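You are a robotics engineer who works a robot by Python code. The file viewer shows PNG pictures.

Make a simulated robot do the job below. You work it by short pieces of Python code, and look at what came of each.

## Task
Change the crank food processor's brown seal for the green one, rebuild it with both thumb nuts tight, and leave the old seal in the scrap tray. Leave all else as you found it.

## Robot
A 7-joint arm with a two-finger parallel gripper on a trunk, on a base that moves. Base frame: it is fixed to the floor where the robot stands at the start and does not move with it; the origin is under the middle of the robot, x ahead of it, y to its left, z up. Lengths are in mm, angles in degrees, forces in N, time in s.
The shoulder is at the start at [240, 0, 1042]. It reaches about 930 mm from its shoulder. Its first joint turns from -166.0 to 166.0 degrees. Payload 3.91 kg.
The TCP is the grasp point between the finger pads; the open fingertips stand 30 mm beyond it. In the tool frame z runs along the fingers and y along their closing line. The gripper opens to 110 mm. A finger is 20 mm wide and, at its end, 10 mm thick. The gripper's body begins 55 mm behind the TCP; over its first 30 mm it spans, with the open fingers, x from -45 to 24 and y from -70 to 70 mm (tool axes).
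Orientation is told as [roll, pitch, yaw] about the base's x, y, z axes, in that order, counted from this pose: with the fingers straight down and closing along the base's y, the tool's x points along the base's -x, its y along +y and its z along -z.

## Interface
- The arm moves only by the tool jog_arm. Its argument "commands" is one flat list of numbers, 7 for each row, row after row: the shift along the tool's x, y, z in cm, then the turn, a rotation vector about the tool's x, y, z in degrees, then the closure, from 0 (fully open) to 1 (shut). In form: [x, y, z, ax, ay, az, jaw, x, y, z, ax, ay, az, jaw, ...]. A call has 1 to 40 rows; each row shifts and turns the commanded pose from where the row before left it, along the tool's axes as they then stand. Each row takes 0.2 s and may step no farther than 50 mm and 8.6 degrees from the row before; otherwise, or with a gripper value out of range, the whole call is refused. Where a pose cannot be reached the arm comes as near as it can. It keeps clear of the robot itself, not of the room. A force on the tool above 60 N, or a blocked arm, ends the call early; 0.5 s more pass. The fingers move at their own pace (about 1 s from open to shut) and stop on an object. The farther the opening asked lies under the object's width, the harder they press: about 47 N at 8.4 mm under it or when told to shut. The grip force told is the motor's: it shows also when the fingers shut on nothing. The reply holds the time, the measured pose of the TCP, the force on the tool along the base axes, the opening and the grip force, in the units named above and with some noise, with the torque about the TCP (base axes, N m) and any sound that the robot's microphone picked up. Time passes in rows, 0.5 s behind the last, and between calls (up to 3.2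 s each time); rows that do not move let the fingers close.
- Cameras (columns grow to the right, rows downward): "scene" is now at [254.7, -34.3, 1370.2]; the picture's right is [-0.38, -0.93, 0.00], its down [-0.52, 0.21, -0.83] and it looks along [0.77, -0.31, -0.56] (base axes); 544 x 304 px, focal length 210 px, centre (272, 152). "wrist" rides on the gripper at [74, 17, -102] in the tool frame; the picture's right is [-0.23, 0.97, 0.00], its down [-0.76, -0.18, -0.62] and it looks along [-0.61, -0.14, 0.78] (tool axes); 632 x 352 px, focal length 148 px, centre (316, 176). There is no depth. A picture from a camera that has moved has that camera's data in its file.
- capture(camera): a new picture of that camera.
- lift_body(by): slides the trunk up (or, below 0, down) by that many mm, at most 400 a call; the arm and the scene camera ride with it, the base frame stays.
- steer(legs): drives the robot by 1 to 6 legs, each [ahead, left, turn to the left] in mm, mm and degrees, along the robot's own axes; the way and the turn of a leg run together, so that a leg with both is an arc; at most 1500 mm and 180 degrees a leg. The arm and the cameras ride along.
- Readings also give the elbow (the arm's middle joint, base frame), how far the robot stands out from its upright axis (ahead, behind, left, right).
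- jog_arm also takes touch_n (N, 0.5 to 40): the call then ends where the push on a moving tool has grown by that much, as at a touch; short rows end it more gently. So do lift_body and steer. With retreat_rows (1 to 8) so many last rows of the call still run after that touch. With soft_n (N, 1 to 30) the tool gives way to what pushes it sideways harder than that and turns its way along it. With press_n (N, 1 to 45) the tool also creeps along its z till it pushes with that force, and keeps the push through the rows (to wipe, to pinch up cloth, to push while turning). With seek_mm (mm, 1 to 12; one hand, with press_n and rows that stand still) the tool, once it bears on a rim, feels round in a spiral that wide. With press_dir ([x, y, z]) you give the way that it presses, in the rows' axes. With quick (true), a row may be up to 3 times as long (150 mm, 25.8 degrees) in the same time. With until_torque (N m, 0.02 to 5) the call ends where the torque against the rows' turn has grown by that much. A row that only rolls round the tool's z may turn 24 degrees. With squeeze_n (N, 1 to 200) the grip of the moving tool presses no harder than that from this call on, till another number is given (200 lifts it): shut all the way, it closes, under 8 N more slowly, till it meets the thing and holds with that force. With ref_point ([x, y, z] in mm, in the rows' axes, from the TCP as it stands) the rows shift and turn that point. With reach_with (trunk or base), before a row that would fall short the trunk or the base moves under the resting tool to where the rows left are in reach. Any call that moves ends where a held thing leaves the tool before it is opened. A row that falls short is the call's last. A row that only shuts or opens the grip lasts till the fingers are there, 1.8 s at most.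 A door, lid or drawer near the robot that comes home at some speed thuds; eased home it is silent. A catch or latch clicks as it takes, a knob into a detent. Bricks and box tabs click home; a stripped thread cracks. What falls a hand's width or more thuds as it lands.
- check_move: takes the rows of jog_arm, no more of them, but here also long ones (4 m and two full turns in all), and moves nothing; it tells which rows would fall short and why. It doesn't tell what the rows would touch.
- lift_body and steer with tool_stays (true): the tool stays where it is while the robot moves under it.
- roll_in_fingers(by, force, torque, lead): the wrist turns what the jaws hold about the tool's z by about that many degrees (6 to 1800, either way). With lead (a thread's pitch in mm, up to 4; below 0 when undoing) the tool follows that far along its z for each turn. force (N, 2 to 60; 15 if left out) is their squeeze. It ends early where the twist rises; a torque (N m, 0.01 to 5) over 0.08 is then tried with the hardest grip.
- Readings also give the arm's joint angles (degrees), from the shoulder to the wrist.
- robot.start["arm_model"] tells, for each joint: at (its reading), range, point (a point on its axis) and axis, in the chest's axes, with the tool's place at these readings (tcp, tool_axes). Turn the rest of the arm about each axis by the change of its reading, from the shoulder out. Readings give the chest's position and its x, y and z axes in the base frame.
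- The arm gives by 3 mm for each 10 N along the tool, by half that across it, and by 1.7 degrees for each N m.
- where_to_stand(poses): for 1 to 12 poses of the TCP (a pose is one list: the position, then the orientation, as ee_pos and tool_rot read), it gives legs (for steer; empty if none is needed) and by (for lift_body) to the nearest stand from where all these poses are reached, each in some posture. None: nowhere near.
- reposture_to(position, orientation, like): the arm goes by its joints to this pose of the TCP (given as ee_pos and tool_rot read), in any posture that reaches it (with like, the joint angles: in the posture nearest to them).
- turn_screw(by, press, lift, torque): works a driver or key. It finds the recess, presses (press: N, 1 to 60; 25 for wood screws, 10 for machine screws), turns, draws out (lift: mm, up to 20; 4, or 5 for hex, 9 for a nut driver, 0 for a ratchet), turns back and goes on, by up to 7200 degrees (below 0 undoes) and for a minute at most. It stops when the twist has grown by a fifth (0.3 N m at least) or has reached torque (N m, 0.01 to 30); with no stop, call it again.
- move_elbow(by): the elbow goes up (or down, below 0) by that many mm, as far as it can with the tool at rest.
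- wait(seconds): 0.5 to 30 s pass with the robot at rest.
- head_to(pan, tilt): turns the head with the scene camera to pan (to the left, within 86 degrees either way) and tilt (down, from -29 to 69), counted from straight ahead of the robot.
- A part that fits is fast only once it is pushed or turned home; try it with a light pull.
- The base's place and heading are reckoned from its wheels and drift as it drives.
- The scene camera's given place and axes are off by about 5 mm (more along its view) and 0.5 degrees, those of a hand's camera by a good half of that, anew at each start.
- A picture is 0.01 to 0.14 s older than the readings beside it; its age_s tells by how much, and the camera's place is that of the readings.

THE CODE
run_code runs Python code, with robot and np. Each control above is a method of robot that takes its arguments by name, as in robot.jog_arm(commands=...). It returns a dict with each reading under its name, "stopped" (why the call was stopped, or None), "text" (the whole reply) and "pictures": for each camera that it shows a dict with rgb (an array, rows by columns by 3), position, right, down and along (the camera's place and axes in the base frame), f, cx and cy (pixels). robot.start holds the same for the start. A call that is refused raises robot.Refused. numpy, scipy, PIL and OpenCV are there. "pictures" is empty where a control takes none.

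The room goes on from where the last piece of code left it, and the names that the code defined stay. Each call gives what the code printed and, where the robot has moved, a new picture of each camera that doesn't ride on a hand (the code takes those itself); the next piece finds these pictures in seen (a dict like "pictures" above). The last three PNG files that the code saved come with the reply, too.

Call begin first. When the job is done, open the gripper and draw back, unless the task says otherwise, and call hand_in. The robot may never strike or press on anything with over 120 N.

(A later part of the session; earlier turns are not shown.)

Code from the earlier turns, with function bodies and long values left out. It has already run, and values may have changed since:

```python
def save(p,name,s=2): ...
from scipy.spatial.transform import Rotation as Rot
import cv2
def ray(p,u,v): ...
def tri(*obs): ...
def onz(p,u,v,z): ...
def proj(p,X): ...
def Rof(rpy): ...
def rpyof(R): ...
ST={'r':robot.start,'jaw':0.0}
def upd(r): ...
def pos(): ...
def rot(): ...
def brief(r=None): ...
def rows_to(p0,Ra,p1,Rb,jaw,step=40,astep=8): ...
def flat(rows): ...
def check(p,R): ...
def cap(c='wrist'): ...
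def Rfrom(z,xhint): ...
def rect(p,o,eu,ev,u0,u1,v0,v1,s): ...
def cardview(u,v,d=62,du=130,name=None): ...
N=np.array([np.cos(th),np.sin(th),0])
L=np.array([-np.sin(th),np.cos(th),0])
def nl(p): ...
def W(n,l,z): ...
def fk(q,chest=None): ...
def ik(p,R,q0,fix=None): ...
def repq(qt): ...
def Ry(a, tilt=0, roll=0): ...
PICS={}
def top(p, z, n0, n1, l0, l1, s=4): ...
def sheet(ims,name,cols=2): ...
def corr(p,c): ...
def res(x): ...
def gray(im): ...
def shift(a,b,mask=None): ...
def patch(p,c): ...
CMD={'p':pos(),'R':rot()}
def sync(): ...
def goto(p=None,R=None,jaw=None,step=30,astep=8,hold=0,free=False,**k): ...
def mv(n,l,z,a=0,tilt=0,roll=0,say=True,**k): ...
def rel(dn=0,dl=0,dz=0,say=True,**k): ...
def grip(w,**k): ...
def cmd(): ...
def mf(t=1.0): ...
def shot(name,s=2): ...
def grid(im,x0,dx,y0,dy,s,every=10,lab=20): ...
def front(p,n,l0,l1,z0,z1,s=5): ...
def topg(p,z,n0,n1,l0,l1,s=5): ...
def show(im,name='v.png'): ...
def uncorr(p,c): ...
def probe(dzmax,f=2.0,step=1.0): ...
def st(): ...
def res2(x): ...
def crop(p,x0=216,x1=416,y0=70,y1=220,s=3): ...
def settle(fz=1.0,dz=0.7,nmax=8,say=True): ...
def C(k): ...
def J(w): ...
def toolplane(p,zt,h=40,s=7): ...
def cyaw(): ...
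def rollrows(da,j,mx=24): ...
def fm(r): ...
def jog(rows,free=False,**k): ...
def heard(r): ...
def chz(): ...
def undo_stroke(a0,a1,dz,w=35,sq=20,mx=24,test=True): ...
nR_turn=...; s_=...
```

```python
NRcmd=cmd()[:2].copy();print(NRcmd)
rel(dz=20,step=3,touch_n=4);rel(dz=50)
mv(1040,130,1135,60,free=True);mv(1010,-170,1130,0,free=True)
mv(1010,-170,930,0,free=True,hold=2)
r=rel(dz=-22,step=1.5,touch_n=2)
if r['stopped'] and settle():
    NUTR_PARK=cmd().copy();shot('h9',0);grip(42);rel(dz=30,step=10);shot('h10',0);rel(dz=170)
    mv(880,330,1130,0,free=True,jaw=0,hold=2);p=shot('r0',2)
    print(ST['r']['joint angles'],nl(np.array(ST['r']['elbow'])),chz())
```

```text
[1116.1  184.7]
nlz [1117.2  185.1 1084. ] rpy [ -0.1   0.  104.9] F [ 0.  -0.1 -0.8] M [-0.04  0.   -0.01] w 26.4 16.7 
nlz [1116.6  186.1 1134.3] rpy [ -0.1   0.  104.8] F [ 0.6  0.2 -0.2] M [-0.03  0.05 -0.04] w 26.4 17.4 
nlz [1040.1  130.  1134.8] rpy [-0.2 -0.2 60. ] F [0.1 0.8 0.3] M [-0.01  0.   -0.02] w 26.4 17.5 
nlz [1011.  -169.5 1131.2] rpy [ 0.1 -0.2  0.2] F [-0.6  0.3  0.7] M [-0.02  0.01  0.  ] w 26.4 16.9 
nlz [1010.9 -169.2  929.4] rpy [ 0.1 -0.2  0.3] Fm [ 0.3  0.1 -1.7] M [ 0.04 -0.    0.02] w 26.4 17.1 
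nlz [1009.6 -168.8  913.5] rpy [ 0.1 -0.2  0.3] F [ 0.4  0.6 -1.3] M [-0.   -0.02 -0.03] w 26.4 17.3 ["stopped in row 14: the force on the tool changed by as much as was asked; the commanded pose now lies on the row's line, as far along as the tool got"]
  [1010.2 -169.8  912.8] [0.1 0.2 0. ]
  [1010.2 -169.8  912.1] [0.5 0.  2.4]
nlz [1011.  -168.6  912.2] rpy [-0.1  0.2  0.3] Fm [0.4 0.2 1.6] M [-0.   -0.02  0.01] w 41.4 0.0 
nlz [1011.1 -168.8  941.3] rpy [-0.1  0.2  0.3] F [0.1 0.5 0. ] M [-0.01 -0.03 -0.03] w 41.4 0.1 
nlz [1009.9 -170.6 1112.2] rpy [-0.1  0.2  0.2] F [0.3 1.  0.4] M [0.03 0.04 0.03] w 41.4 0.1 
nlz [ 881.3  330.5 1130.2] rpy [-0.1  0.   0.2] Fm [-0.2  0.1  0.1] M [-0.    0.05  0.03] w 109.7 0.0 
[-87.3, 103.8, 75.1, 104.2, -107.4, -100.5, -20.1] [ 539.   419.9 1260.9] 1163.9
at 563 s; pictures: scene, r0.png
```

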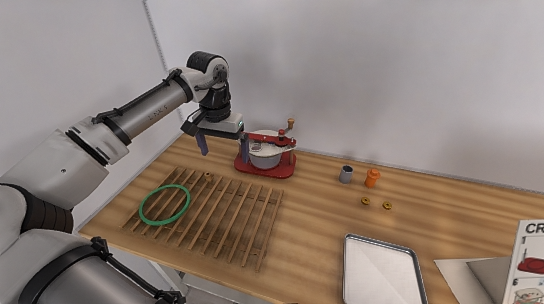

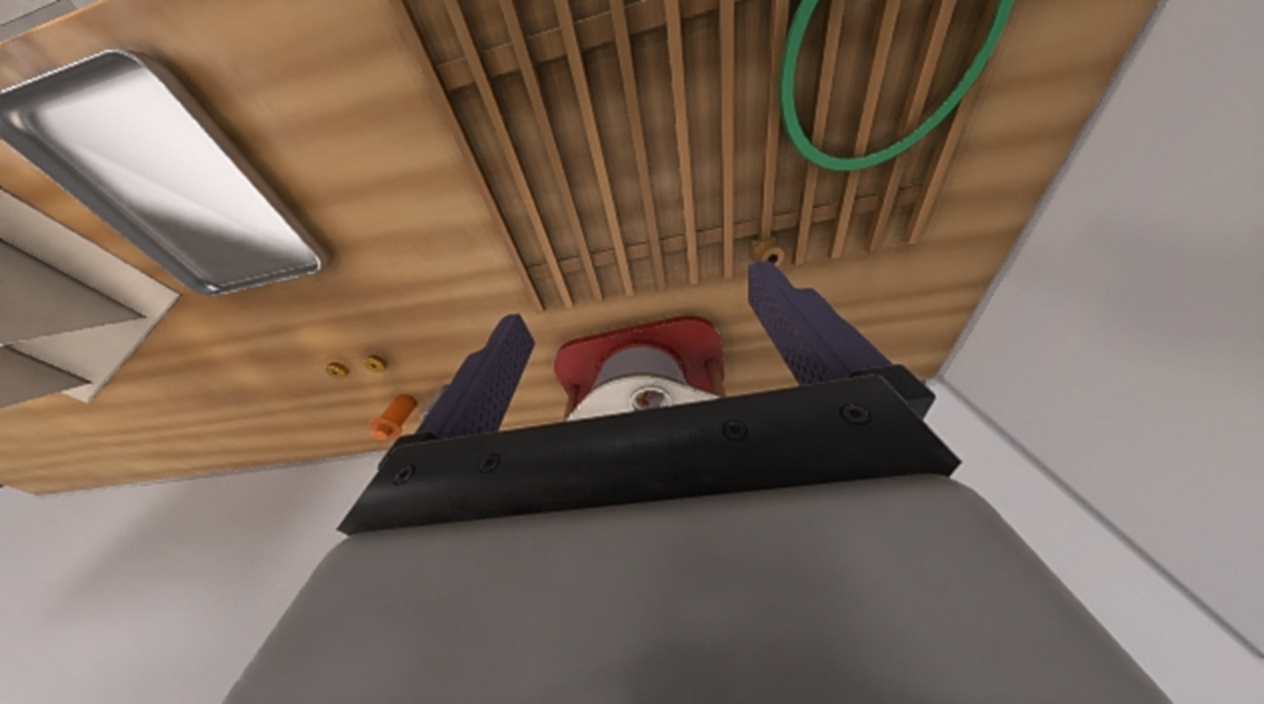

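```python
show(topg(PICS['r0'],905,780,1060,140,680,2.4),'rk.png')
mv(990,290,1120,0,free=True);mv(1000,290,1075,0,70,free=True)
mv(1058,290,1046,0,72,hold=2);print(nl(np.array(ST['r']['elbow'])))
def shotavg(name,n=4):
    p=shot(name,0);acc=p['rgb'].astype(float)
    for i in range(n-1): acc+=cap()['rgb']
    p['rgb']=(acc/n).round().astype(np.uint8);return p
p=shotavg('f3');print(nl(p['position']))
show(front(p,1113,160,420,945,1075,6))
```

```text
nlz [ 990.1  289.2 1119.1] rpy [-0.1  0.1  0.2] F [ 0.3  0.7 -0.1] M [-0.02 -0.03  0.  ] w 109.7 0.1 
nlz [1002.3  290.1 1075.2] rpy [  0.3 -70.2  -0.3] F [-0.1  0.2  0.1] M [-0.01 -0.03  0.  ] w 109.7 0.0 
nlz [1058.1  290.3 1045.6] rpy [ -0.4 -72.    0.1] Fm [ 1.3  0.5 -0.2] M [-0.05 -0.01 -0.01] w 109.7 0.0 
[ 530.2  409.6 1032.3]
[ 942.3  305.4 1007.1]
at 567 s; pictures: scene, rk.png, v.png
```

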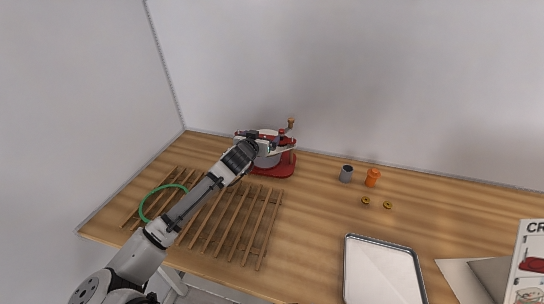

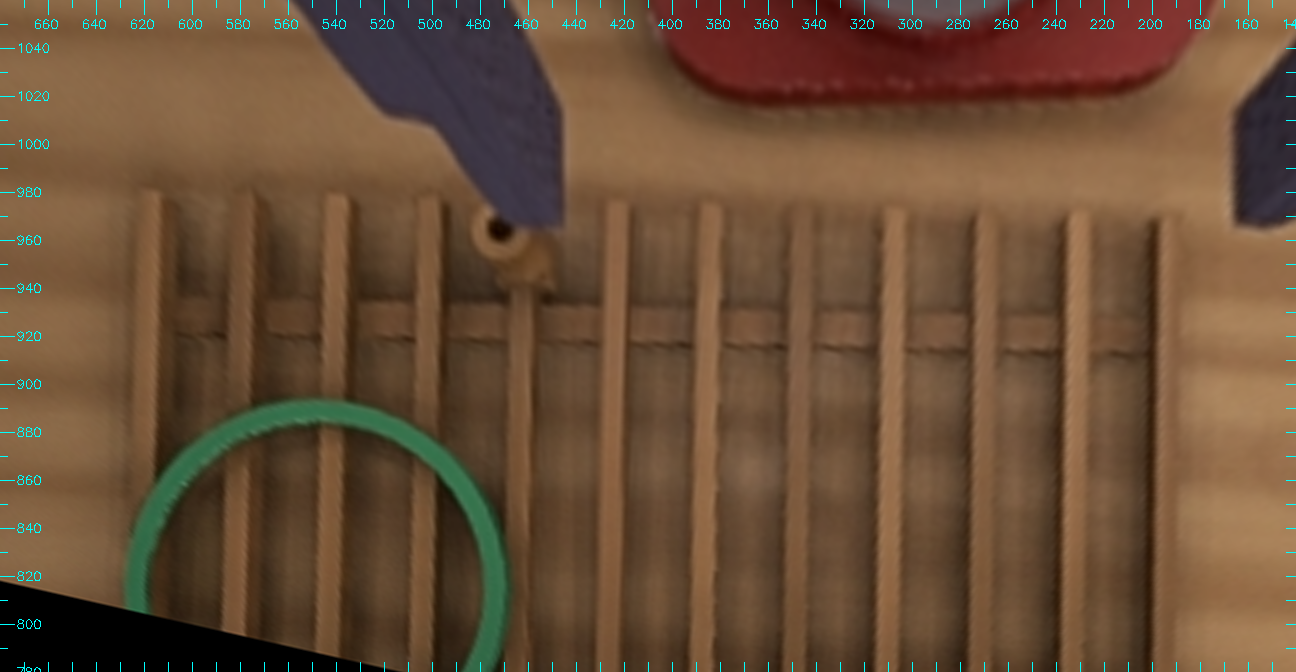

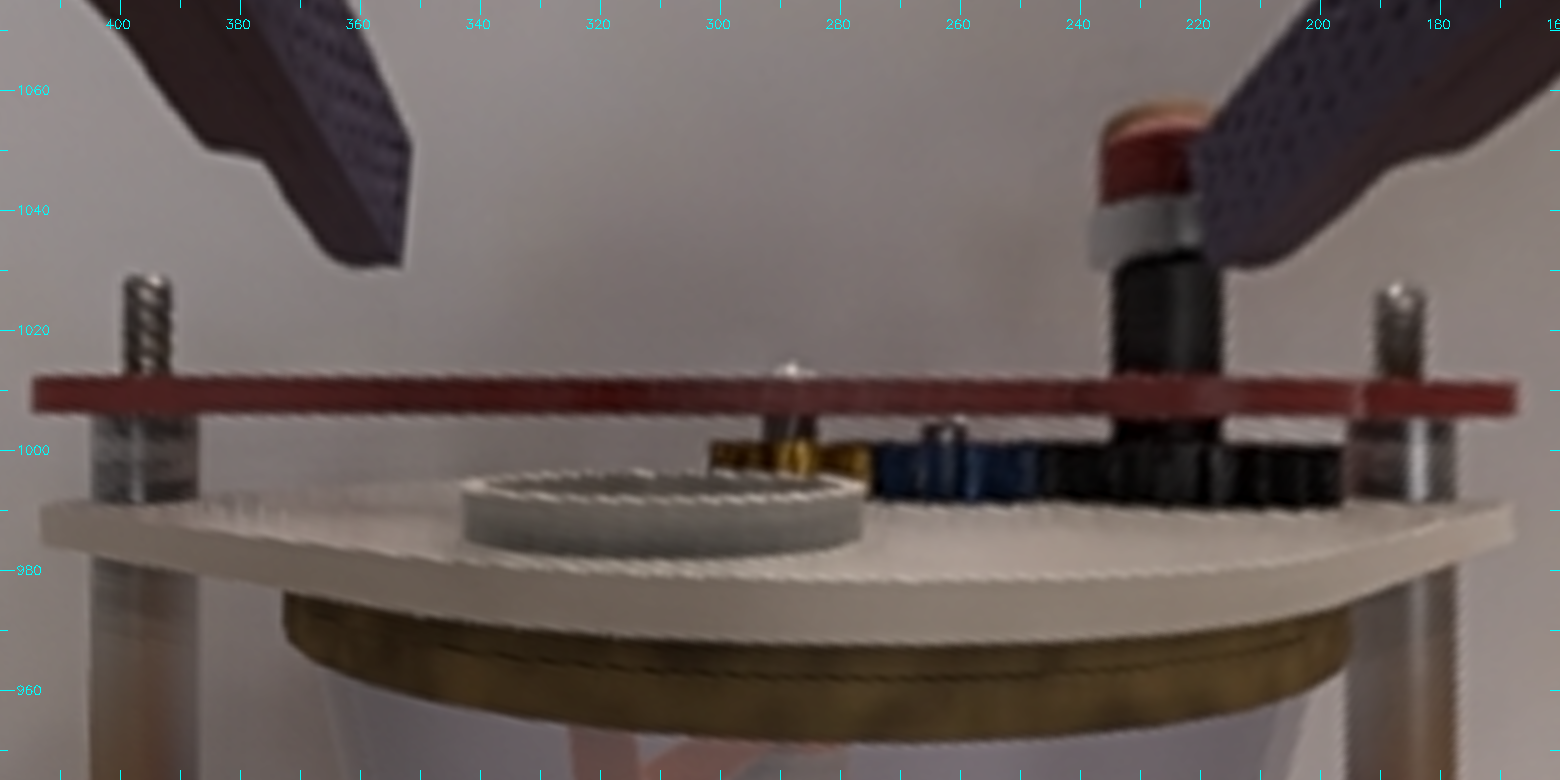

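```python
print('tray',[nl(onz(PICS['r0'],u/2,v/2,900)) for u,v in[(325,268),(205,293),(125,50),(0,92)]])
mv(990,290,1095,0,70);mv(1000,300,1130,0,0,free=True)
COL=np.array([1067.0,309.5]);AL=35
off=np.array([np.cos(np.radians(AL)),np.sin(np.radians(AL))])*-2
mv(*(COL+off),1100,AL,free=True,jaw=J(54));mv(*(COL+off),1050,AL,free=True,hold=2)
p=shotavg('k0')
sheet([topg(p,997.5,1027,1107,270,350,7),toolplane(p,1050-997.5)],'s.png',2)
```

```text
tray [array([863.2, -26.1, 900. ]), array([ 857. , -193.5,  900. ]), array([682.2, -27.7, 900. ]), array([ 677.5, -158.7,  900. ])]
nlz [ 990.4  292.  1094.3] rpy [ -0.1 -69.9   0.1] F [ 0.4 -0.6 -0.9] M [ 0.03  0.04 -0.02] w 109.7 0.1 
nlz [1000.9  300.  1129.1] rpy [-0.1  0.3  0.2] F [ 0.4 -0.3 -0.3] M [0.   0.01 0.01] w 109.7 0.1 
nlz [1065.5  308.1 1100.5] rpy [ 0.2 -0.2 34.8] F [ 0.2  0.1 -0.2] M [ 0.   -0.01  0.03] w 85.9 0.0 
nlz [1065.5  308.5 1048.6] rpy [ 0.2 -0.1 35. ] Fm [ 0.2 -0.2 -0.1] M [ 0.    0.04 -0.02] w 53.6 0.0
at 574 s; pictures: scene, s.png
```

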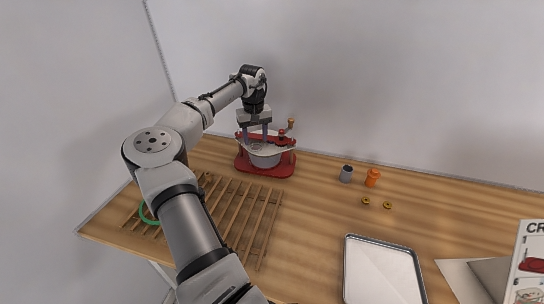

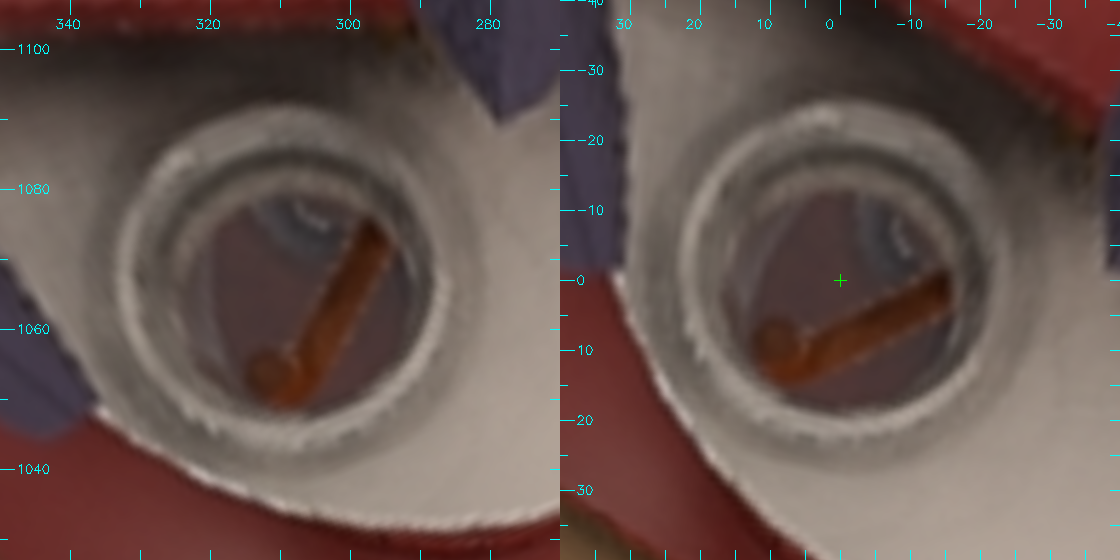

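```python
F0=mf(2);print('tare',F0)
r=rel(dz=-22,step=2,touch_n=2)
if not r['stopped']:
    r=rel(dz=-10,step=1,touch_n=2)
print(cmd(),chz());p=shotavg('k1');save(p,'w.png',2)
```

```text
tare [-0.3 -0.1 -0.1]
nlz [1064.6  308.4 1026.3] rpy [ 0.2 -0.1 35. ] F [ 0.9 -0.3 -1. ] M [-0.01 -0.03  0.01] w 53.7 0.0 
nlz [1065.1  308.9 1021.1] rpy [ 0.1 -0.1 35. ] F [ 0.1 -0.2  1.6] M [ 0.03 -0.01  0.02] w 53.6 0.1 ["stopped in row 9: the force on the tool changed by as much as was asked; the commanded pose now lies on the row's line, as far along as the tool got"]
[1065.4  308.4 1021.1] 1162.4
at 581 s; pictures: scene, w.png
```

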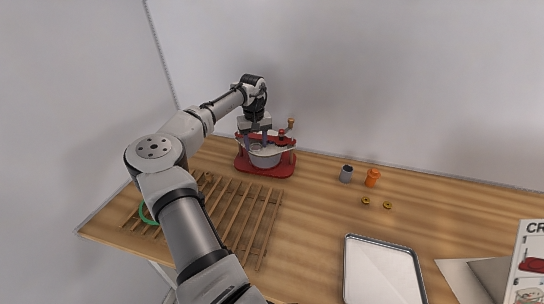

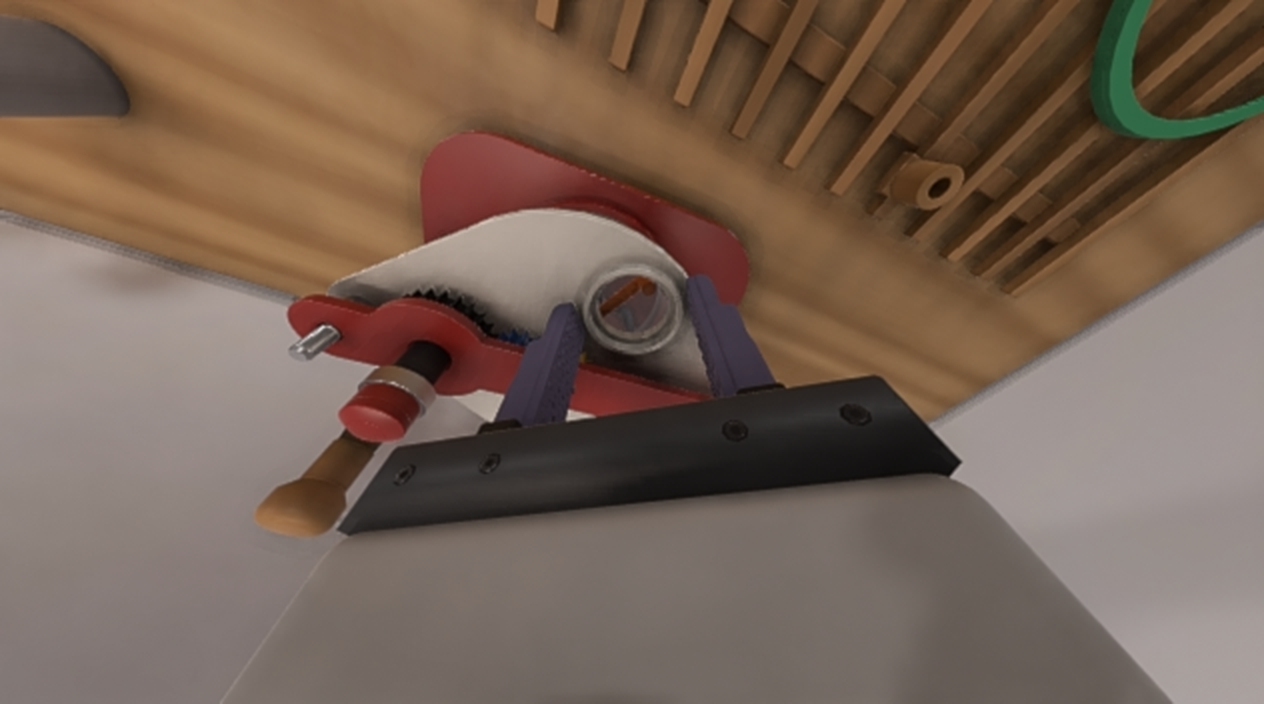

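```python
grip(0,squeeze_n=60);print(mf(1.5))
p=shotavg('k2');LID_SEAT=cmd().copy()
for i in range(5):
    r=rel(dz=1,hold=4)
p=shotavg('k3')
def big(k): return crop(PICS[k],120,400,90,280,2.5)
sheet([big('k2'),big('k3')],'s.png',2)
```

```text
nlz [1065.2  308.7 1021.2] rpy [ 0.2  0.  35. ] Fm [-0.1  0.4  0.3] M [-0.01 -0.02 -0.01] w 47.5 46.8 
[-0. -0.  0.]
nlz [1065.3  308.8 1021.4] rpy [ 0.3  0.1 35. ] Fm [ 0.   0.3 -1.6] M [0.04 0.08 0.  ] w 47.5 46.4 
nlz [1065.2  308.9 1021.6] rpy [ 0.4  0.2 35. ] Fm [-0.   0.2 -3.1] M [0.11 0.13 0.01] w 47.5 47.2 
nlz [1064.8  308.1 1023. ] rpy [ 0.6  0.  35. ] Fm [ 0.   0.1 -4.1] M [0.16 0.22 0.03] w 47.5 47.0 
nlz [1065.4  307.4 1024.8] rpy [ 0.6  0.  35. ] Fm [-0.  -0.2 -4. ] M [ 0.15  0.19 -0.03] w 47.5 46.7 
nlz [1066.2  308.7 1025.7] rpy [ 0.6  0.  35. ] Fm [-0.3 -0.3 -4. ] M [0.18 0.2  0.02] w 47.5 47.2
at 589 s; pictures: scene, s.png
```

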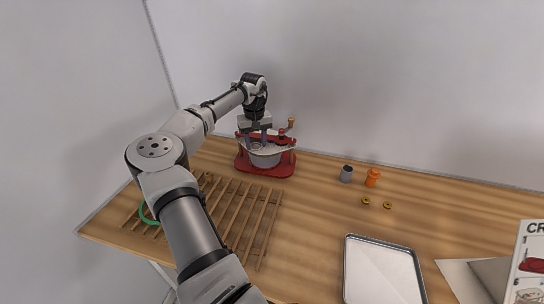

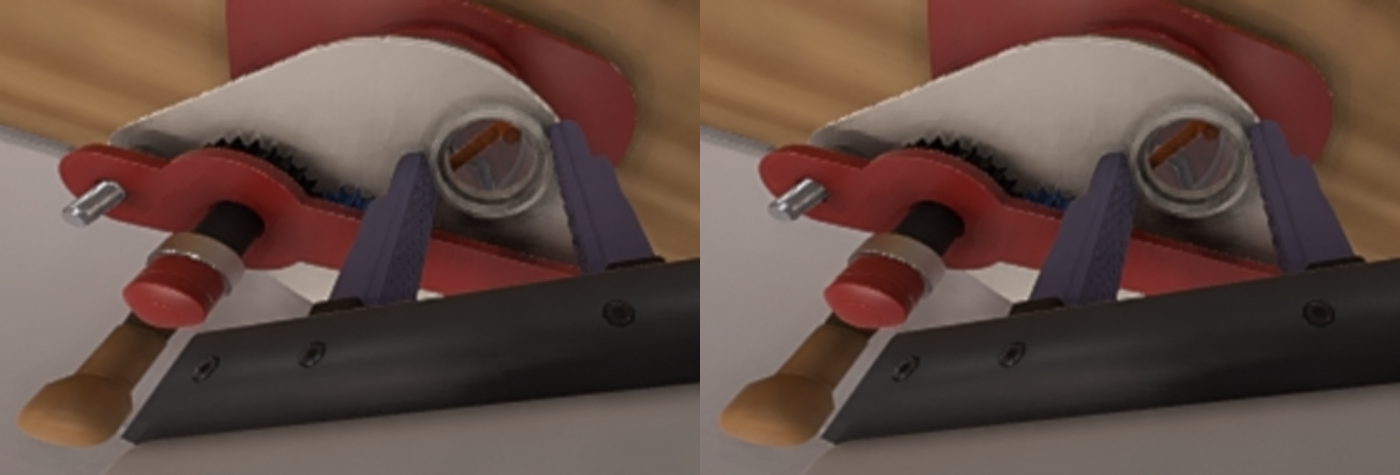

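```python
print(mf(20));st();shotavg('k4')
def lshift(a,b,box):
    x0,x1,y0,y1=box
    A=gray(PICS[a]['rgb']);B=gray(PICS[b]['rgb'])
    M=np.array([[1,0,x0],[0,1,y0]],np.float32)
    try: c,M=cv2.findTransformECC(A[y0:y1,x0:x1],B,M,cv2.MOTION_TRANSLATION,(3,100,1e-6),None,3)
    except: return None
    return (M[:,2]-[x0,y0]).round(2).tolist(),round(c,2)
BOX={'cap':(172,215,182,218),'gear':(196,246,141,168),'bridgeEnd':(142,175,143,161),'collarfront':(295,338,128,138),'bridgeL':(292,340,176,198)}
def stackcheck(a,b): print({k:lshift(a,b,v) for k,v in BOX.items()})
stackcheck('k2','k3');stackcheck('k3','k4')
```

```text
[ 0.  0. -4.]
nlz [1066.1  308.6 1025.6] rpy [ 0.6  0.  35. ] Fm [ 0.  0. -4.] M [0.17 0.21 0.02] w 47.5 46.5 
{'cap': ([0.38, 0.19], 0.99), 'gear': ([0.01, 0.01], 1.0), 'bridgeEnd': ([0.07, 0.07], 1.0), 'collarfront': ([-0.46, -0.21], 0.97), 'bridgeL': ([0.52, 0.02], 1.0)}
{'cap': ([0.35, 0.53], 0.99), 'gear': ([-0.05, 0.11], 1.0), 'bridgeEnd': ([0.06, 0.09], 1.0), 'collarfront': ([-0.52, -0.22], 0.97), 'bridgeL': ([0.21, 0.1], 1.0)}
at 609 s; pictures: scene
```

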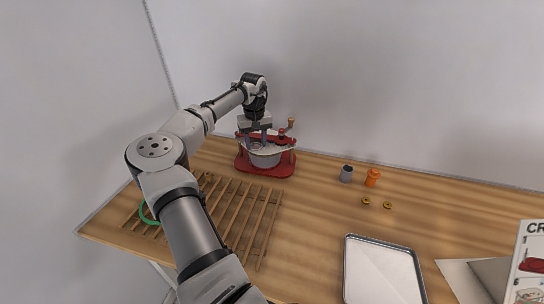

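```python
def lshift(a,b,box):
    x0,x1,y0,y1=box
    A=cv2.GaussianBlur(gray(PICS[a]['rgb']),(0,0),0.8);B=cv2.GaussianBlur(gray(PICS[b]['rgb']),(0,0),0.8)
    M=np.array([[1,0,x0],[0,1,y0]],np.float32)
    try: c,M=cv2.findTransformECC(A[y0:y1,x0:x1].copy(),B,M,cv2.MOTION_TRANSLATION,(3,100,1e-6),None,1)
    except: return None
    return [round(float(x),2) for x in (M[:,2]-[x0,y0])],round(c,2)
stackcheck('k3','k3');stackcheck('k2','k3');stackcheck('k3','k4');print(rpyof(CMD['R']))
```

```text
{'cap': ([0.0, 0.0], 1.0), 'gear': ([0.0, 0.0], 1.0), 'bridgeEnd': ([0.0, 0.0], 1.0), 'collarfront': ([0.0, 0.0], 1.0), 'bridgeL': ([0.0, 0.0], 1.0)}
{'cap': ([0.37, 0.1], 0.99), 'gear': ([-0.01, 0.02], 1.0), 'bridgeEnd': ([0.01, 0.09], 1.0), 'collarfront': ([-0.01, 0.01], 1.0), 'bridgeL': ([0.13, -0.17], 1.0)}
{'cap': ([0.36, 0.46], 1.0), 'gear': ([-0.03, 0.12], 1.0), 'bridgeEnd': ([0.01, 0.09], 1.0), 'collarfront': ([-0.05, -0.01], 1.0), 'bridgeL': ([-0.11, -0.11], 1.0)}
[ 0.04999998 -0.02499999  8.50003272]
at 609 s; pictures: none, as the robot has not moved
```

```python
ax=(N*0.63+L*0.77);SAG=Rot.from_rotvec(-0.45*ax,degrees=True).as_matrix()
goto(R=SAG@CMD['R'],hold=3);st()
ks=[]
for i in range(4):
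    r=rel(dz=6,step=1.5,touch_n=4,hold=3);k=f'm{i}';shotavg(k,2);ks.append(k);stackcheck('k4',k)
    if r['stopped'] or heard(r): break
sheet([big(k) for k in ks],'s.png',2)
```

```text
nlz [1066.3  309.3 1024.9] rpy [ 0.   0.2 35. ] Fm [-0.2 -0.4 -4.3] M [ 0.18  0.25 -0.02] w 47.5 46.3 
nlz [1066.5  307.9 1032.8] rpy [-0.2  0.  35.1] Fm [ 0.1  0.  -4.1] M [0.17 0.22 0.01] w 47.5 46.6 
{'cap': ([0.01, -0.01], 1.0), 'gear': ([0.17, -0.17], 1.0), 'bridgeEnd': ([-0.24, -0.65], 0.92), 'collarfront': ([0.06, 0.03], 1.0), 'bridgeL': ([0.24, -0.18], 1.0)}
nlz [1064.5  309.1 1039. ] rpy [-0.4 -0.1 35. ] Fm [-0.1 -0.2 -4.1] M [ 0.18  0.19 -0.01] w 47.5 46.9 
{'cap': ([0.0, -0.01], 1.0), 'gear': ([0.15, -0.15], 1.0), 'bridgeEnd': ([-0.72, -0.31], 0.9), 'collarfront': ([0.06, 0.03], 1.0), 'bridgeL': ([0.37, -0.12], 1.0)}
nlz [1063.9  310.2 1044. ] rpy [-0.4 -0.1 35. ] Fm [ 0.2  0.3 -4. ] M [0.2  0.23 0.01] w 47.5 46.7 
{'cap': ([-0.01, -0.01], 1.0), 'gear': ([0.18, -0.15], 1.0), 'bridgeEnd': ([-0.98, -0.17], 0.91), 'collarfront': ([-0.01, 0.04], 1.0), 'bridgeL': ([0.43, -0.08], 1.0)}
nlz [1065.7  309.5 1049.9] rpy [-0.4 -0.1 35. ] Fm [ 0.   0.2 -3.8] M [0.13 0.25 0.02] w 47.5 46.6 
{'cap': ([0.0, 0.01], 1.0), 'gear': ([0.2, -0.21], 1.0), 'bridgeEnd': ([-1.24, -0.09], 0.92), 'collarfront': ([0.03, 0.1], 0.99), 'bridgeL': ([0.38, -0.07], 0.99)}
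at 616 s; pictures: scene, s.png
```

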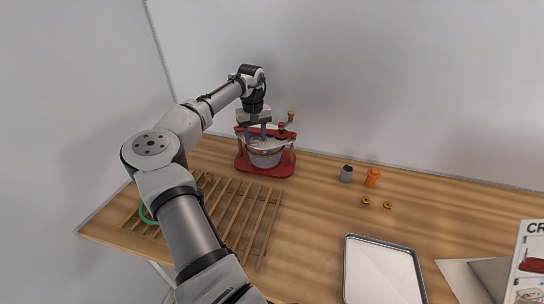

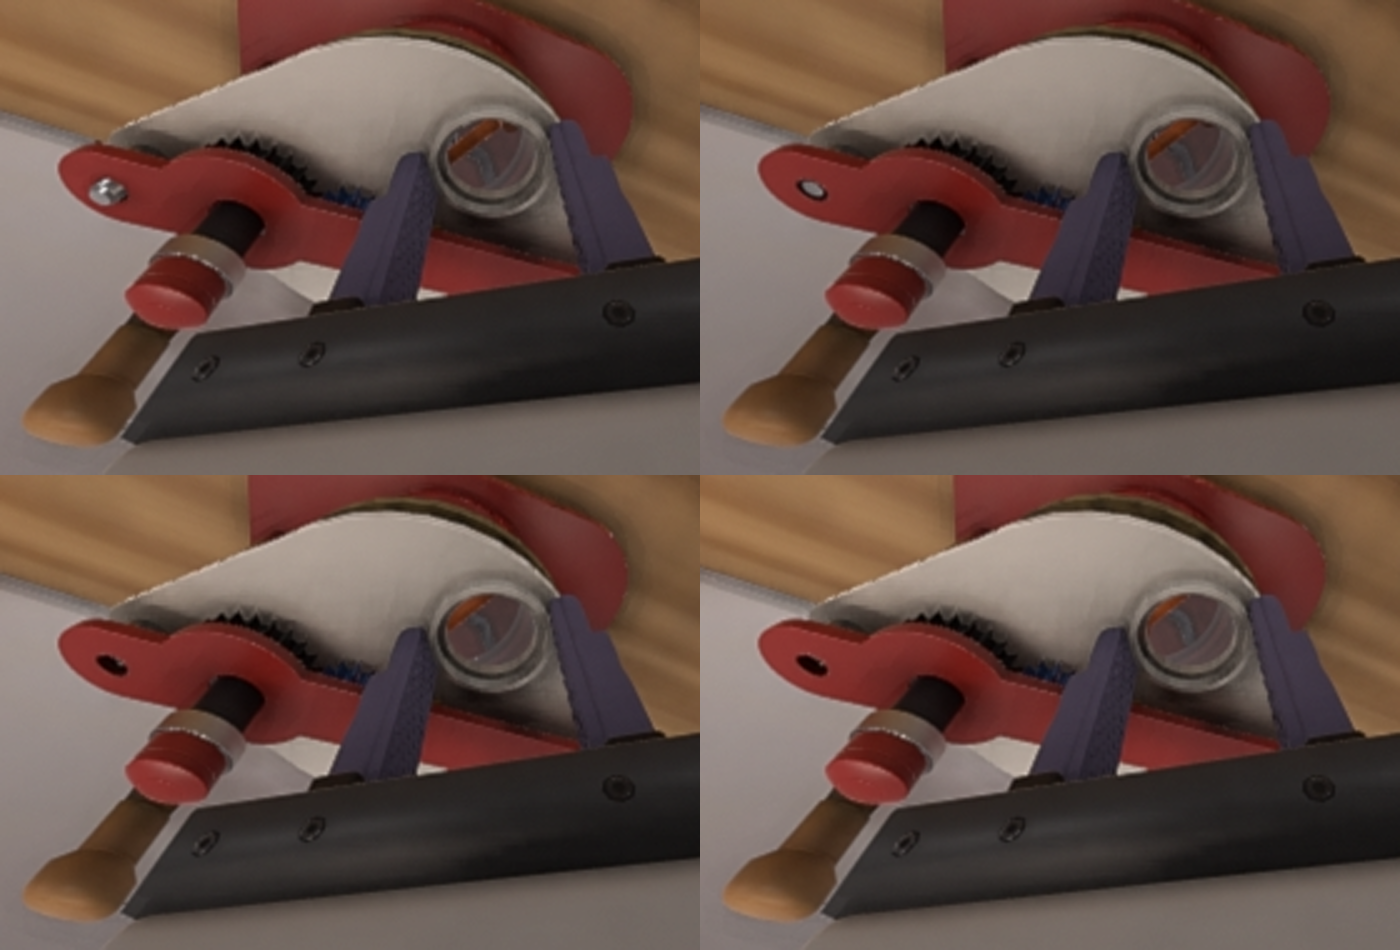

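```python
BOX['bridgeEnd']=(156,180,160,174)
ks=[]
for i,dz in enumerate([6,5,3,3,4,10]):
    r=rel(dz=dz,step=1.5,touch_n=4,hold=3);k=f'm{i+4}';shotavg(k,3);ks.append(k);stackcheck('m3',k);print('   ',cmd())
    if r['stopped'] or heard(r): break
sheet([big(k) for k in (ks[2],ks[-1])],'s.png',2)
```

```text
nlz [1064.7  309.  1056.3] rpy [-0.5 -0.1 34.9] Fm [ 0.  -0.2 -4.1] M [ 0.11  0.23 -0.01] w 47.5 47.4 
{'cap': ([0.03, 0.03], 1.0), 'gear': ([0.04, -0.01], 1.0), 'bridgeEnd': ([-0.09, 0.05], 1.0), 'collarfront': ([0.28, 0.13], 0.98), 'bridgeL': ([0.08, 0.03], 1.0)}
    [1065.4  308.4 1056.1]
nlz [1065.8  310.3 1061.3] rpy [-0.4 -0.1 35. ] Fm [-0.   0.1 -4. ] M [0.13 0.2  0.  ] w 47.5 46.7 
{'cap': ([0.0, 0.03], 1.0), 'gear': ([0.05, -0.01], 1.0), 'bridgeEnd': ([0.03, 0.05], 1.0), 'collarfront': ([0.05, 0.04], 1.0), 'bridgeL': ([0.12, 0.0], 1.0)}
    [1065.4  308.4 1061.1]
nlz [1065.7  309.4 1063.9] rpy [-0.4 -0.1 35. ] Fm [ 0.2  0.4 -4.1] M [0.13 0.24 0.01] w 47.5 46.8 
{'cap': ([-0.03, 0.02], 1.0), 'gear': ([0.03, 0.04], 1.0), 'bridgeEnd': ([-0.0, 0.05], 1.0), 'collarfront': ([0.13, 0.11], 1.0), 'bridgeL': ([0.07, 0.02], 1.0)}
    [1065.4  308.4 1064.1]
nlz [1065.7  309.6 1067.3] rpy [-0.4 -0.1 35. ] Fm [ 0.1 -0.  -4.1] M [0.14 0.21 0.03] w 47.5 46.9 
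{'cap': ([0.01, 0.01], 1.0), 'gear': ([0.04, 0.11], 1.0), 'bridgeEnd': ([0.0, 0.06], 1.0), 'collarfront': ([0.16, 0.12], 1.0), 'bridgeL': ([0.05, -0.02], 1.0)}
    [1065.4  308.4 1067.1]
nlz [1065.3  309.  1072.1] rpy [-0.4 -0.1 35. ] Fm [ 0.3 -0.5 -3.9] M [ 0.17  0.21 -0.01] w 47.5 46.9 
{'cap': ([-0.03, 0.05], 1.0), 'gear': ([0.1, 0.09], 1.0), 'bridgeEnd': ([-0.0, 0.07], 1.0), 'collarfront': ([0.24, 0.11], 0.99), 'bridgeL': ([-0.02, -0.1], 1.0)}
    [1065.4  308.4 1071.1]
nlz [1063.2  308.6 1082.2] rpy [-0.4 -0.1 35. ] Fm [ 0.2 -0.1 -4.4] M [0.17 0.17 0.01] w 47.5 46.9 
{'cap': ([-0.03, 0.07], 1.0), 'gear': ([0.15, 0.09], 1.0), 'bridgeEnd': ([0.05, 0.09], 1.0), 'collarfront': ([0.29, 0.19], 0.99), 'bridgeL': ([-0.11, -0.08], 1.0)}
    [1065.4  308.4 1081.1]
at 625 s; pictures: scene, s.png
```

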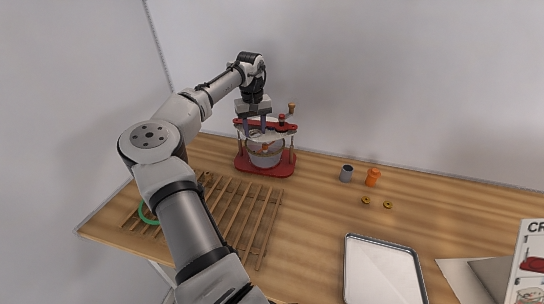

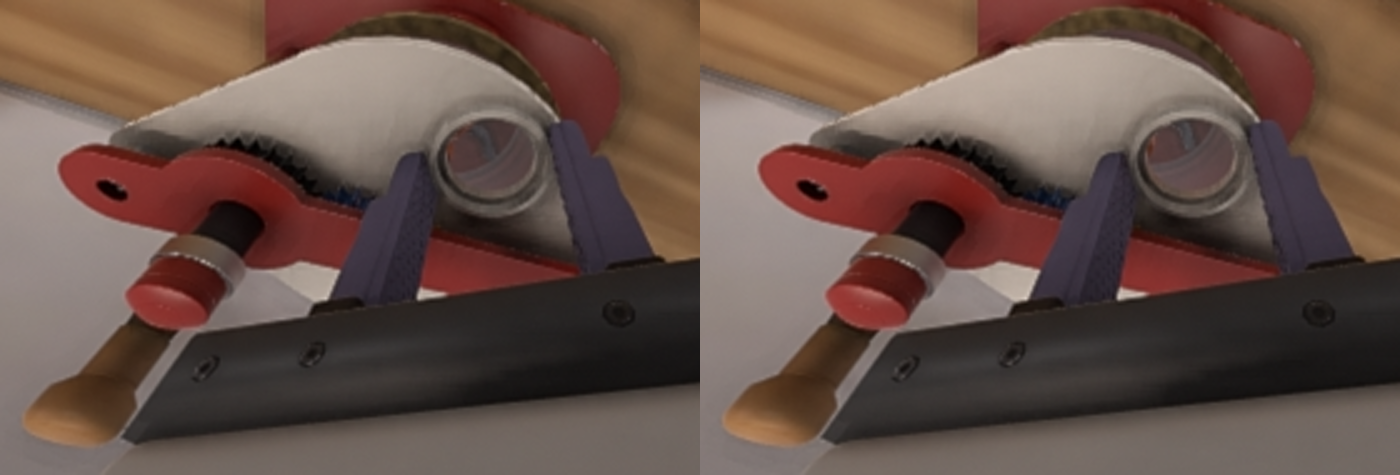

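```python
def glide(p,R=None,v=8,hold=1,**k):
    # smooth straight move: row lengths ramp up and down
    p=np.array(p,float);R=CMD['R'] if R is None else R
    D=np.linalg.norm(p-CMD['p']);n=int(np.clip(np.ceil(D/v*1.57),3,38))
    s=(1-np.cos(np.linspace(0,np.pi,n+1)))/2;rv=Rot.from_matrix(CMD['R'].T@R).as_rotvec(degrees=True)
    rows=[];Rr=CMD['R'].copy()
    for d in np.diff(s):
        rows.append(list(Rr.T@(p-CMD['p'])*d/10)+list(rv*d)+[ST['jaw']]);Rr=Rr@Rot.from_rotvec(rv*d,degrees=True).as_matrix()
    r=jog(rows+[[0]*6+[ST['jaw']]]*hold,**k);st();return r
LID_R=Rot.from_rotvec(-0.25*ax,degrees=True).as_matrix()@Ry(AL)
check(W(919,55,1090),LID_R)
glide(W(1065.4,308.4,1092),LID_R)
glide(W(919,55,1092),v=12,hold=2);shotavg('n0',2);stackcheck('m9','n0')
glide(W(919,55,940),v=8,hold=3);shotavg('n1',2);stackcheck('m9','n1')
print(ST['r']['joint angles'],nl(np.array(ST['r']['elbow'])))
sheet([big(k) for k in ('n0','n1')],'s.png',2)
```

```text
every row is in reach
nlz [1065.   309.7 1092.2] rpy [-0.4 -0.1 34.9] F [ 0.3  0.3 -4.9] M [0.13 0.22 0.02] w 47.5 46.7 
nlz [ 917.6   55.7 1094.4] rpy [-0.4 -0.1 34.9] Fm [-0. -0. -4.] M [0.15 0.26 0.01] w 47.5 47.0 
{'cap': ([0.08, 0.04], 0.97), 'gear': ([-0.93, -0.48], 0.97), 'bridgeEnd': ([0.24, -0.05], 0.99), 'collarfront': ([0.47, -0.25], 0.79), 'bridgeL': ([0.8, 0.33], 0.93)}
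nlz [918.4  56.1 940.8] rpy [-0.4 -0.1 35. ] Fm [-0.1  0.  -3.9] M [ 0.18  0.18 -0.04] w 47.5 46.5 
{'cap': ([0.08, 0.15], 0.84), 'gear': ([-1.06, -0.82], 0.97), 'bridgeEnd': ([0.25, -0.07], 0.98), 'collarfront': ([-0.75, -1.18], 0.81), 'bridgeL': ([0.1, 0.06], 0.95)}
[-56.0, 97.1, 97.3, 118.8, -92.6, -79.8, -96.7] [ 721.6  352.2 1201.3]
at 641 s; pictures: scene, s.png
```

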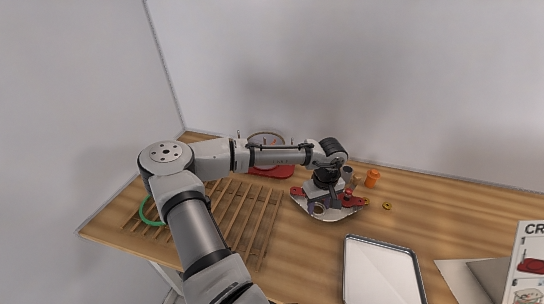

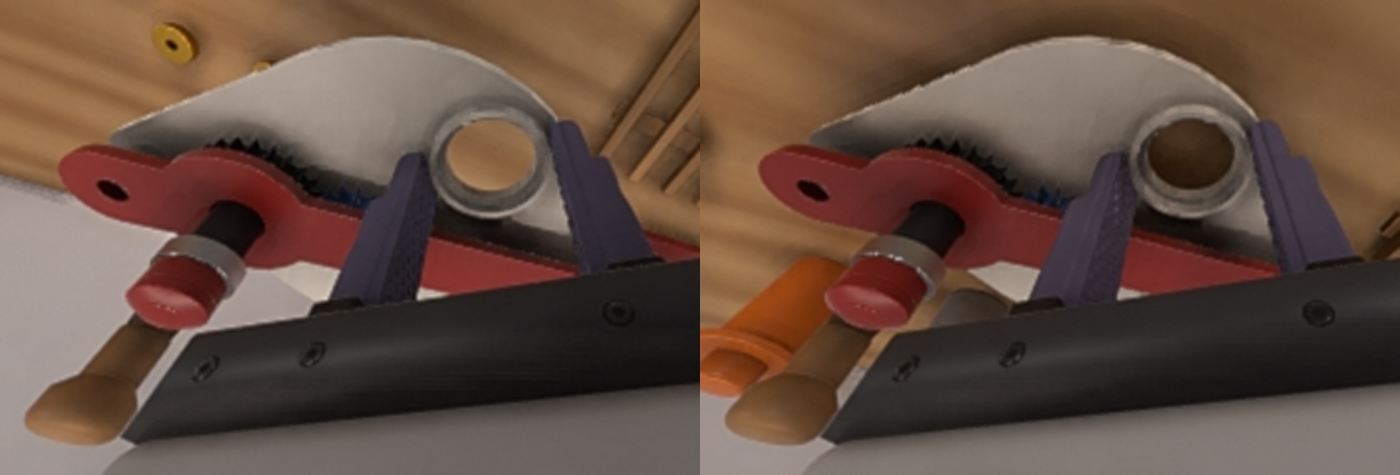

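```python
r=rel(dz=-20,step=1.5,touch_n=2,hold=3)
if not r['stopped']:
    for i in range(12):
        r=rel(dz=-0.8,hold=4)
        if fm(r)[2]>0: break
shotavg('n2',3);print(cmd());stackcheck('n1','n2')
```

```text
nlz [918.6  55.4 921.7] rpy [-0.4 -0.1 35. ] Fm [ 0.  -0.2 -3.7] M [0.16 0.2  0.  ] w 47.5 47.0 
nlz [918.  55. 920.] rpy [-0.4 -0.1 35. ] Fm [ 0.2  0.1 -4.2] M [ 0.16  0.22 -0.01] w 47.5 46.7 
nlz [918.   55.1 919.7] rpy [-0.4 -0.1 35. ] Fm [ 0.1  0.1 -4.1] M [0.13 0.22 0.01] w 47.5 46.7 
nlz [919.2  54.9 920. ] rpy [-0.4 -0.1 35. ] Fm [-0.1  0.  -4. ] M [0.21 0.21 0.  ] w 47.5 47.0 
nlz [919.   55.  919.6] rpy [-0.4 -0.1 35. ] Fm [ 0.1 -0.1 -3.9] M [0.16 0.19 0.  ] w 47.5 47.1 
nlz [918.2  54.6 918.3] rpy [-0.4 -0.2 34.9] Fm [ 0.   0.2 -3.7] M [0.2  0.18 0.02] w 47.5 47.1 
nlz [918.1  55.6 917.8] rpy [-0.3 -0.4 34.9] Fm [-0.1  0.1 -2.6] M [ 0.35  0.17 -0.05] w 47.5 47.1 
nlz [918.1  55.6 917.8] rpy [-0.3 -0.4 34.9] Fm [ 0.6 -0.1 -2.7] M [ 0.3   0.13 -0.06] w 47.5 46.8 
nlz [919.3  55.5 915.9] rpy [ 0.  -0.2 34.8] Fm [ 0.1 -0.1 -0.9] M [ 0.33  0.21 -0.01] w 47.5 46.6 
nlz [919.3  55.4 915.9] rpy [ 0.  -0.2 34.8] Fm [ 0.1  0.2 -0.1] M [ 0.29  0.3  -0.01] w 47.5 46.8 
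nlz [919.3  55.4 915.9] rpy [ 0.  -0.2 34.8] Fm [ 0.8 -0.1  2.6] M [0.3  0.22 0.03] w 47.5 46.6 
[919.  55. 912.]
{'cap': ([-0.24, -0.68], 0.91), 'gear': ([0.16, -0.15], 0.99), 'bridgeEnd': ([0.28, -0.58], 0.99), 'collarfront': ([-0.32, 0.02], 0.97), 'bridgeL': ([-1.24, 0.41], 0.98)}
at 656 s; pictures: scene
```

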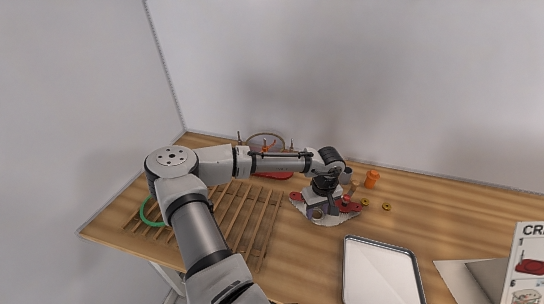

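```python
goto(W(919,55,913.0),Ry(AL),hold=4);st()
goto(W(919,55,913.6),Rot.from_rotvec(0.25*ax,degrees=True).as_matrix()@Ry(AL),hold=4);st()
```

```text
nlz [919.2  55.6 915.9] rpy [-0.2  0.1 34.9] Fm [ 0.2 -0.6  0.5] M [ 0.29  0.25 -0.03] w 47.5 47.1 
nlz [919.1  55.8 915.9] rpy [-0.1  0.1 34.9] Fm [-0.7  0.3  0.2] M [0.24 0.26 0.02] w 47.5 47.2
at 659 s; pictures: scene
```

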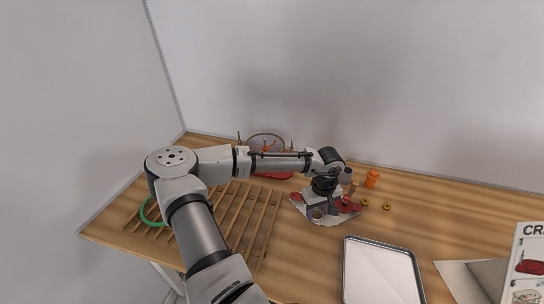

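```python
for d in (0.55,0.85):
    goto(W(919,55,913.8),Rot.from_rotvec(d*ax,degrees=True).as_matrix()@Ry(AL),hold=4);st()
    if np.hypot(*ST['r']['moment'][:2])<0.13: break
shotavg('n3',3)
grip(53);shotavg('n4',3);stackcheck('n3','n4');stackcheck('n1','n3')
```

```text
nlz [919.1  55.7 915.9] rpy [-0.1  0.1 34.9] Fm [-0.2  0.3 -0.1] M [ 0.   -0.08  0.03] w 47.5 46.9 
nlz [919.2  55.5 915.8] rpy [ 0.4  0.3 35. ] Fm [-0.7  0.3  1.8] M [-0.09 -0.07  0.01] w 52.4 0.1 
{'cap': ([-0.05, 0.24], 0.99), 'gear': ([-0.25, 0.36], 1.0), 'bridgeEnd': ([-0.45, 0.48], 0.99), 'collarfront': ([-0.48, -0.26], 0.96), 'bridgeL': ([0.26, 0.11], 0.99)}
{'cap': ([-0.32, -0.71], 0.91), 'gear': ([0.23, -0.13], 0.99), 'bridgeEnd': ([0.22, -0.64], 0.99), 'collarfront': ([-0.17, 0.24], 0.94), 'bridgeL': ([-1.43, 0.39], 0.98)}
at 660 s; pictures: scene
```

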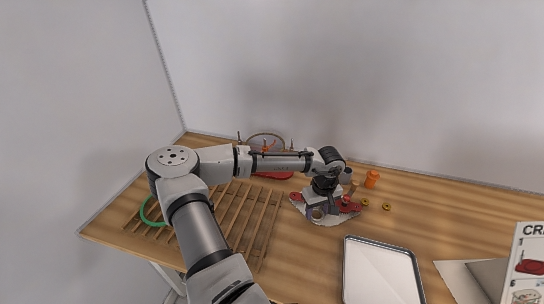

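```python
LID_PARK=cmd().copy()
rel(dz=12,step=2,touch_n=4);goto(R=Ry(AL));rel(dz=60,step=10)
mv(990,35,1020,0,free=True,hold=2,step=20);p=shotavg('p0');show(topg(p,907,870,1070,-100,170,5),'p.png')
rel(dz=80)
mv(1130,290,1100,0,free=True,jaw=0);mv(1150,280,1075,0,free=True,hold=2);p=shotavg('q0');show(topg(p,985,1010,1210,160,420,5))
```

```text
nlz [918.6  55.  927.4] rpy [ 0.5  0.3 34.8] F [-0.4  0.  -0.1] M [ 0.01  0.   -0.02] w 52.6 0.0 
nlz [919.4  55.5 987.5] rpy [-0.1  0.  34.9] F [-0.4  0.8 -0.1] M [-0.03  0.03  0.02] w 52.6 0.0 
nlz [ 989.4   35.4 1020.8] rpy [0. 0. 0.] Fm [ 0.4 -0.2 -0.3] M [-0.01 -0.    0.02] w 52.6 0.0 
nlz [ 989.6   35.8 1100.2] rpy [0. 0. 0.] F [-0.4  0.9  0.5] M [ 0.01  0.02 -0.01] w 52.6 0.1 
nlz [1129.3  288.8 1100.3] rpy [-0.3  0.2 -0.2] F [-0.1  0.   0.2] M [-0.02 -0.01  0.06] w 109.7 0.0 
nlz [1149.4  281.9 1074.8] rpy [-0.1  0.  -0.1] Fm [ 0.2  0.2 -0.2] M [0.   0.02 0.01] w 109.7 0.2
at 671 s; pictures: scene, p.png, v.png
```

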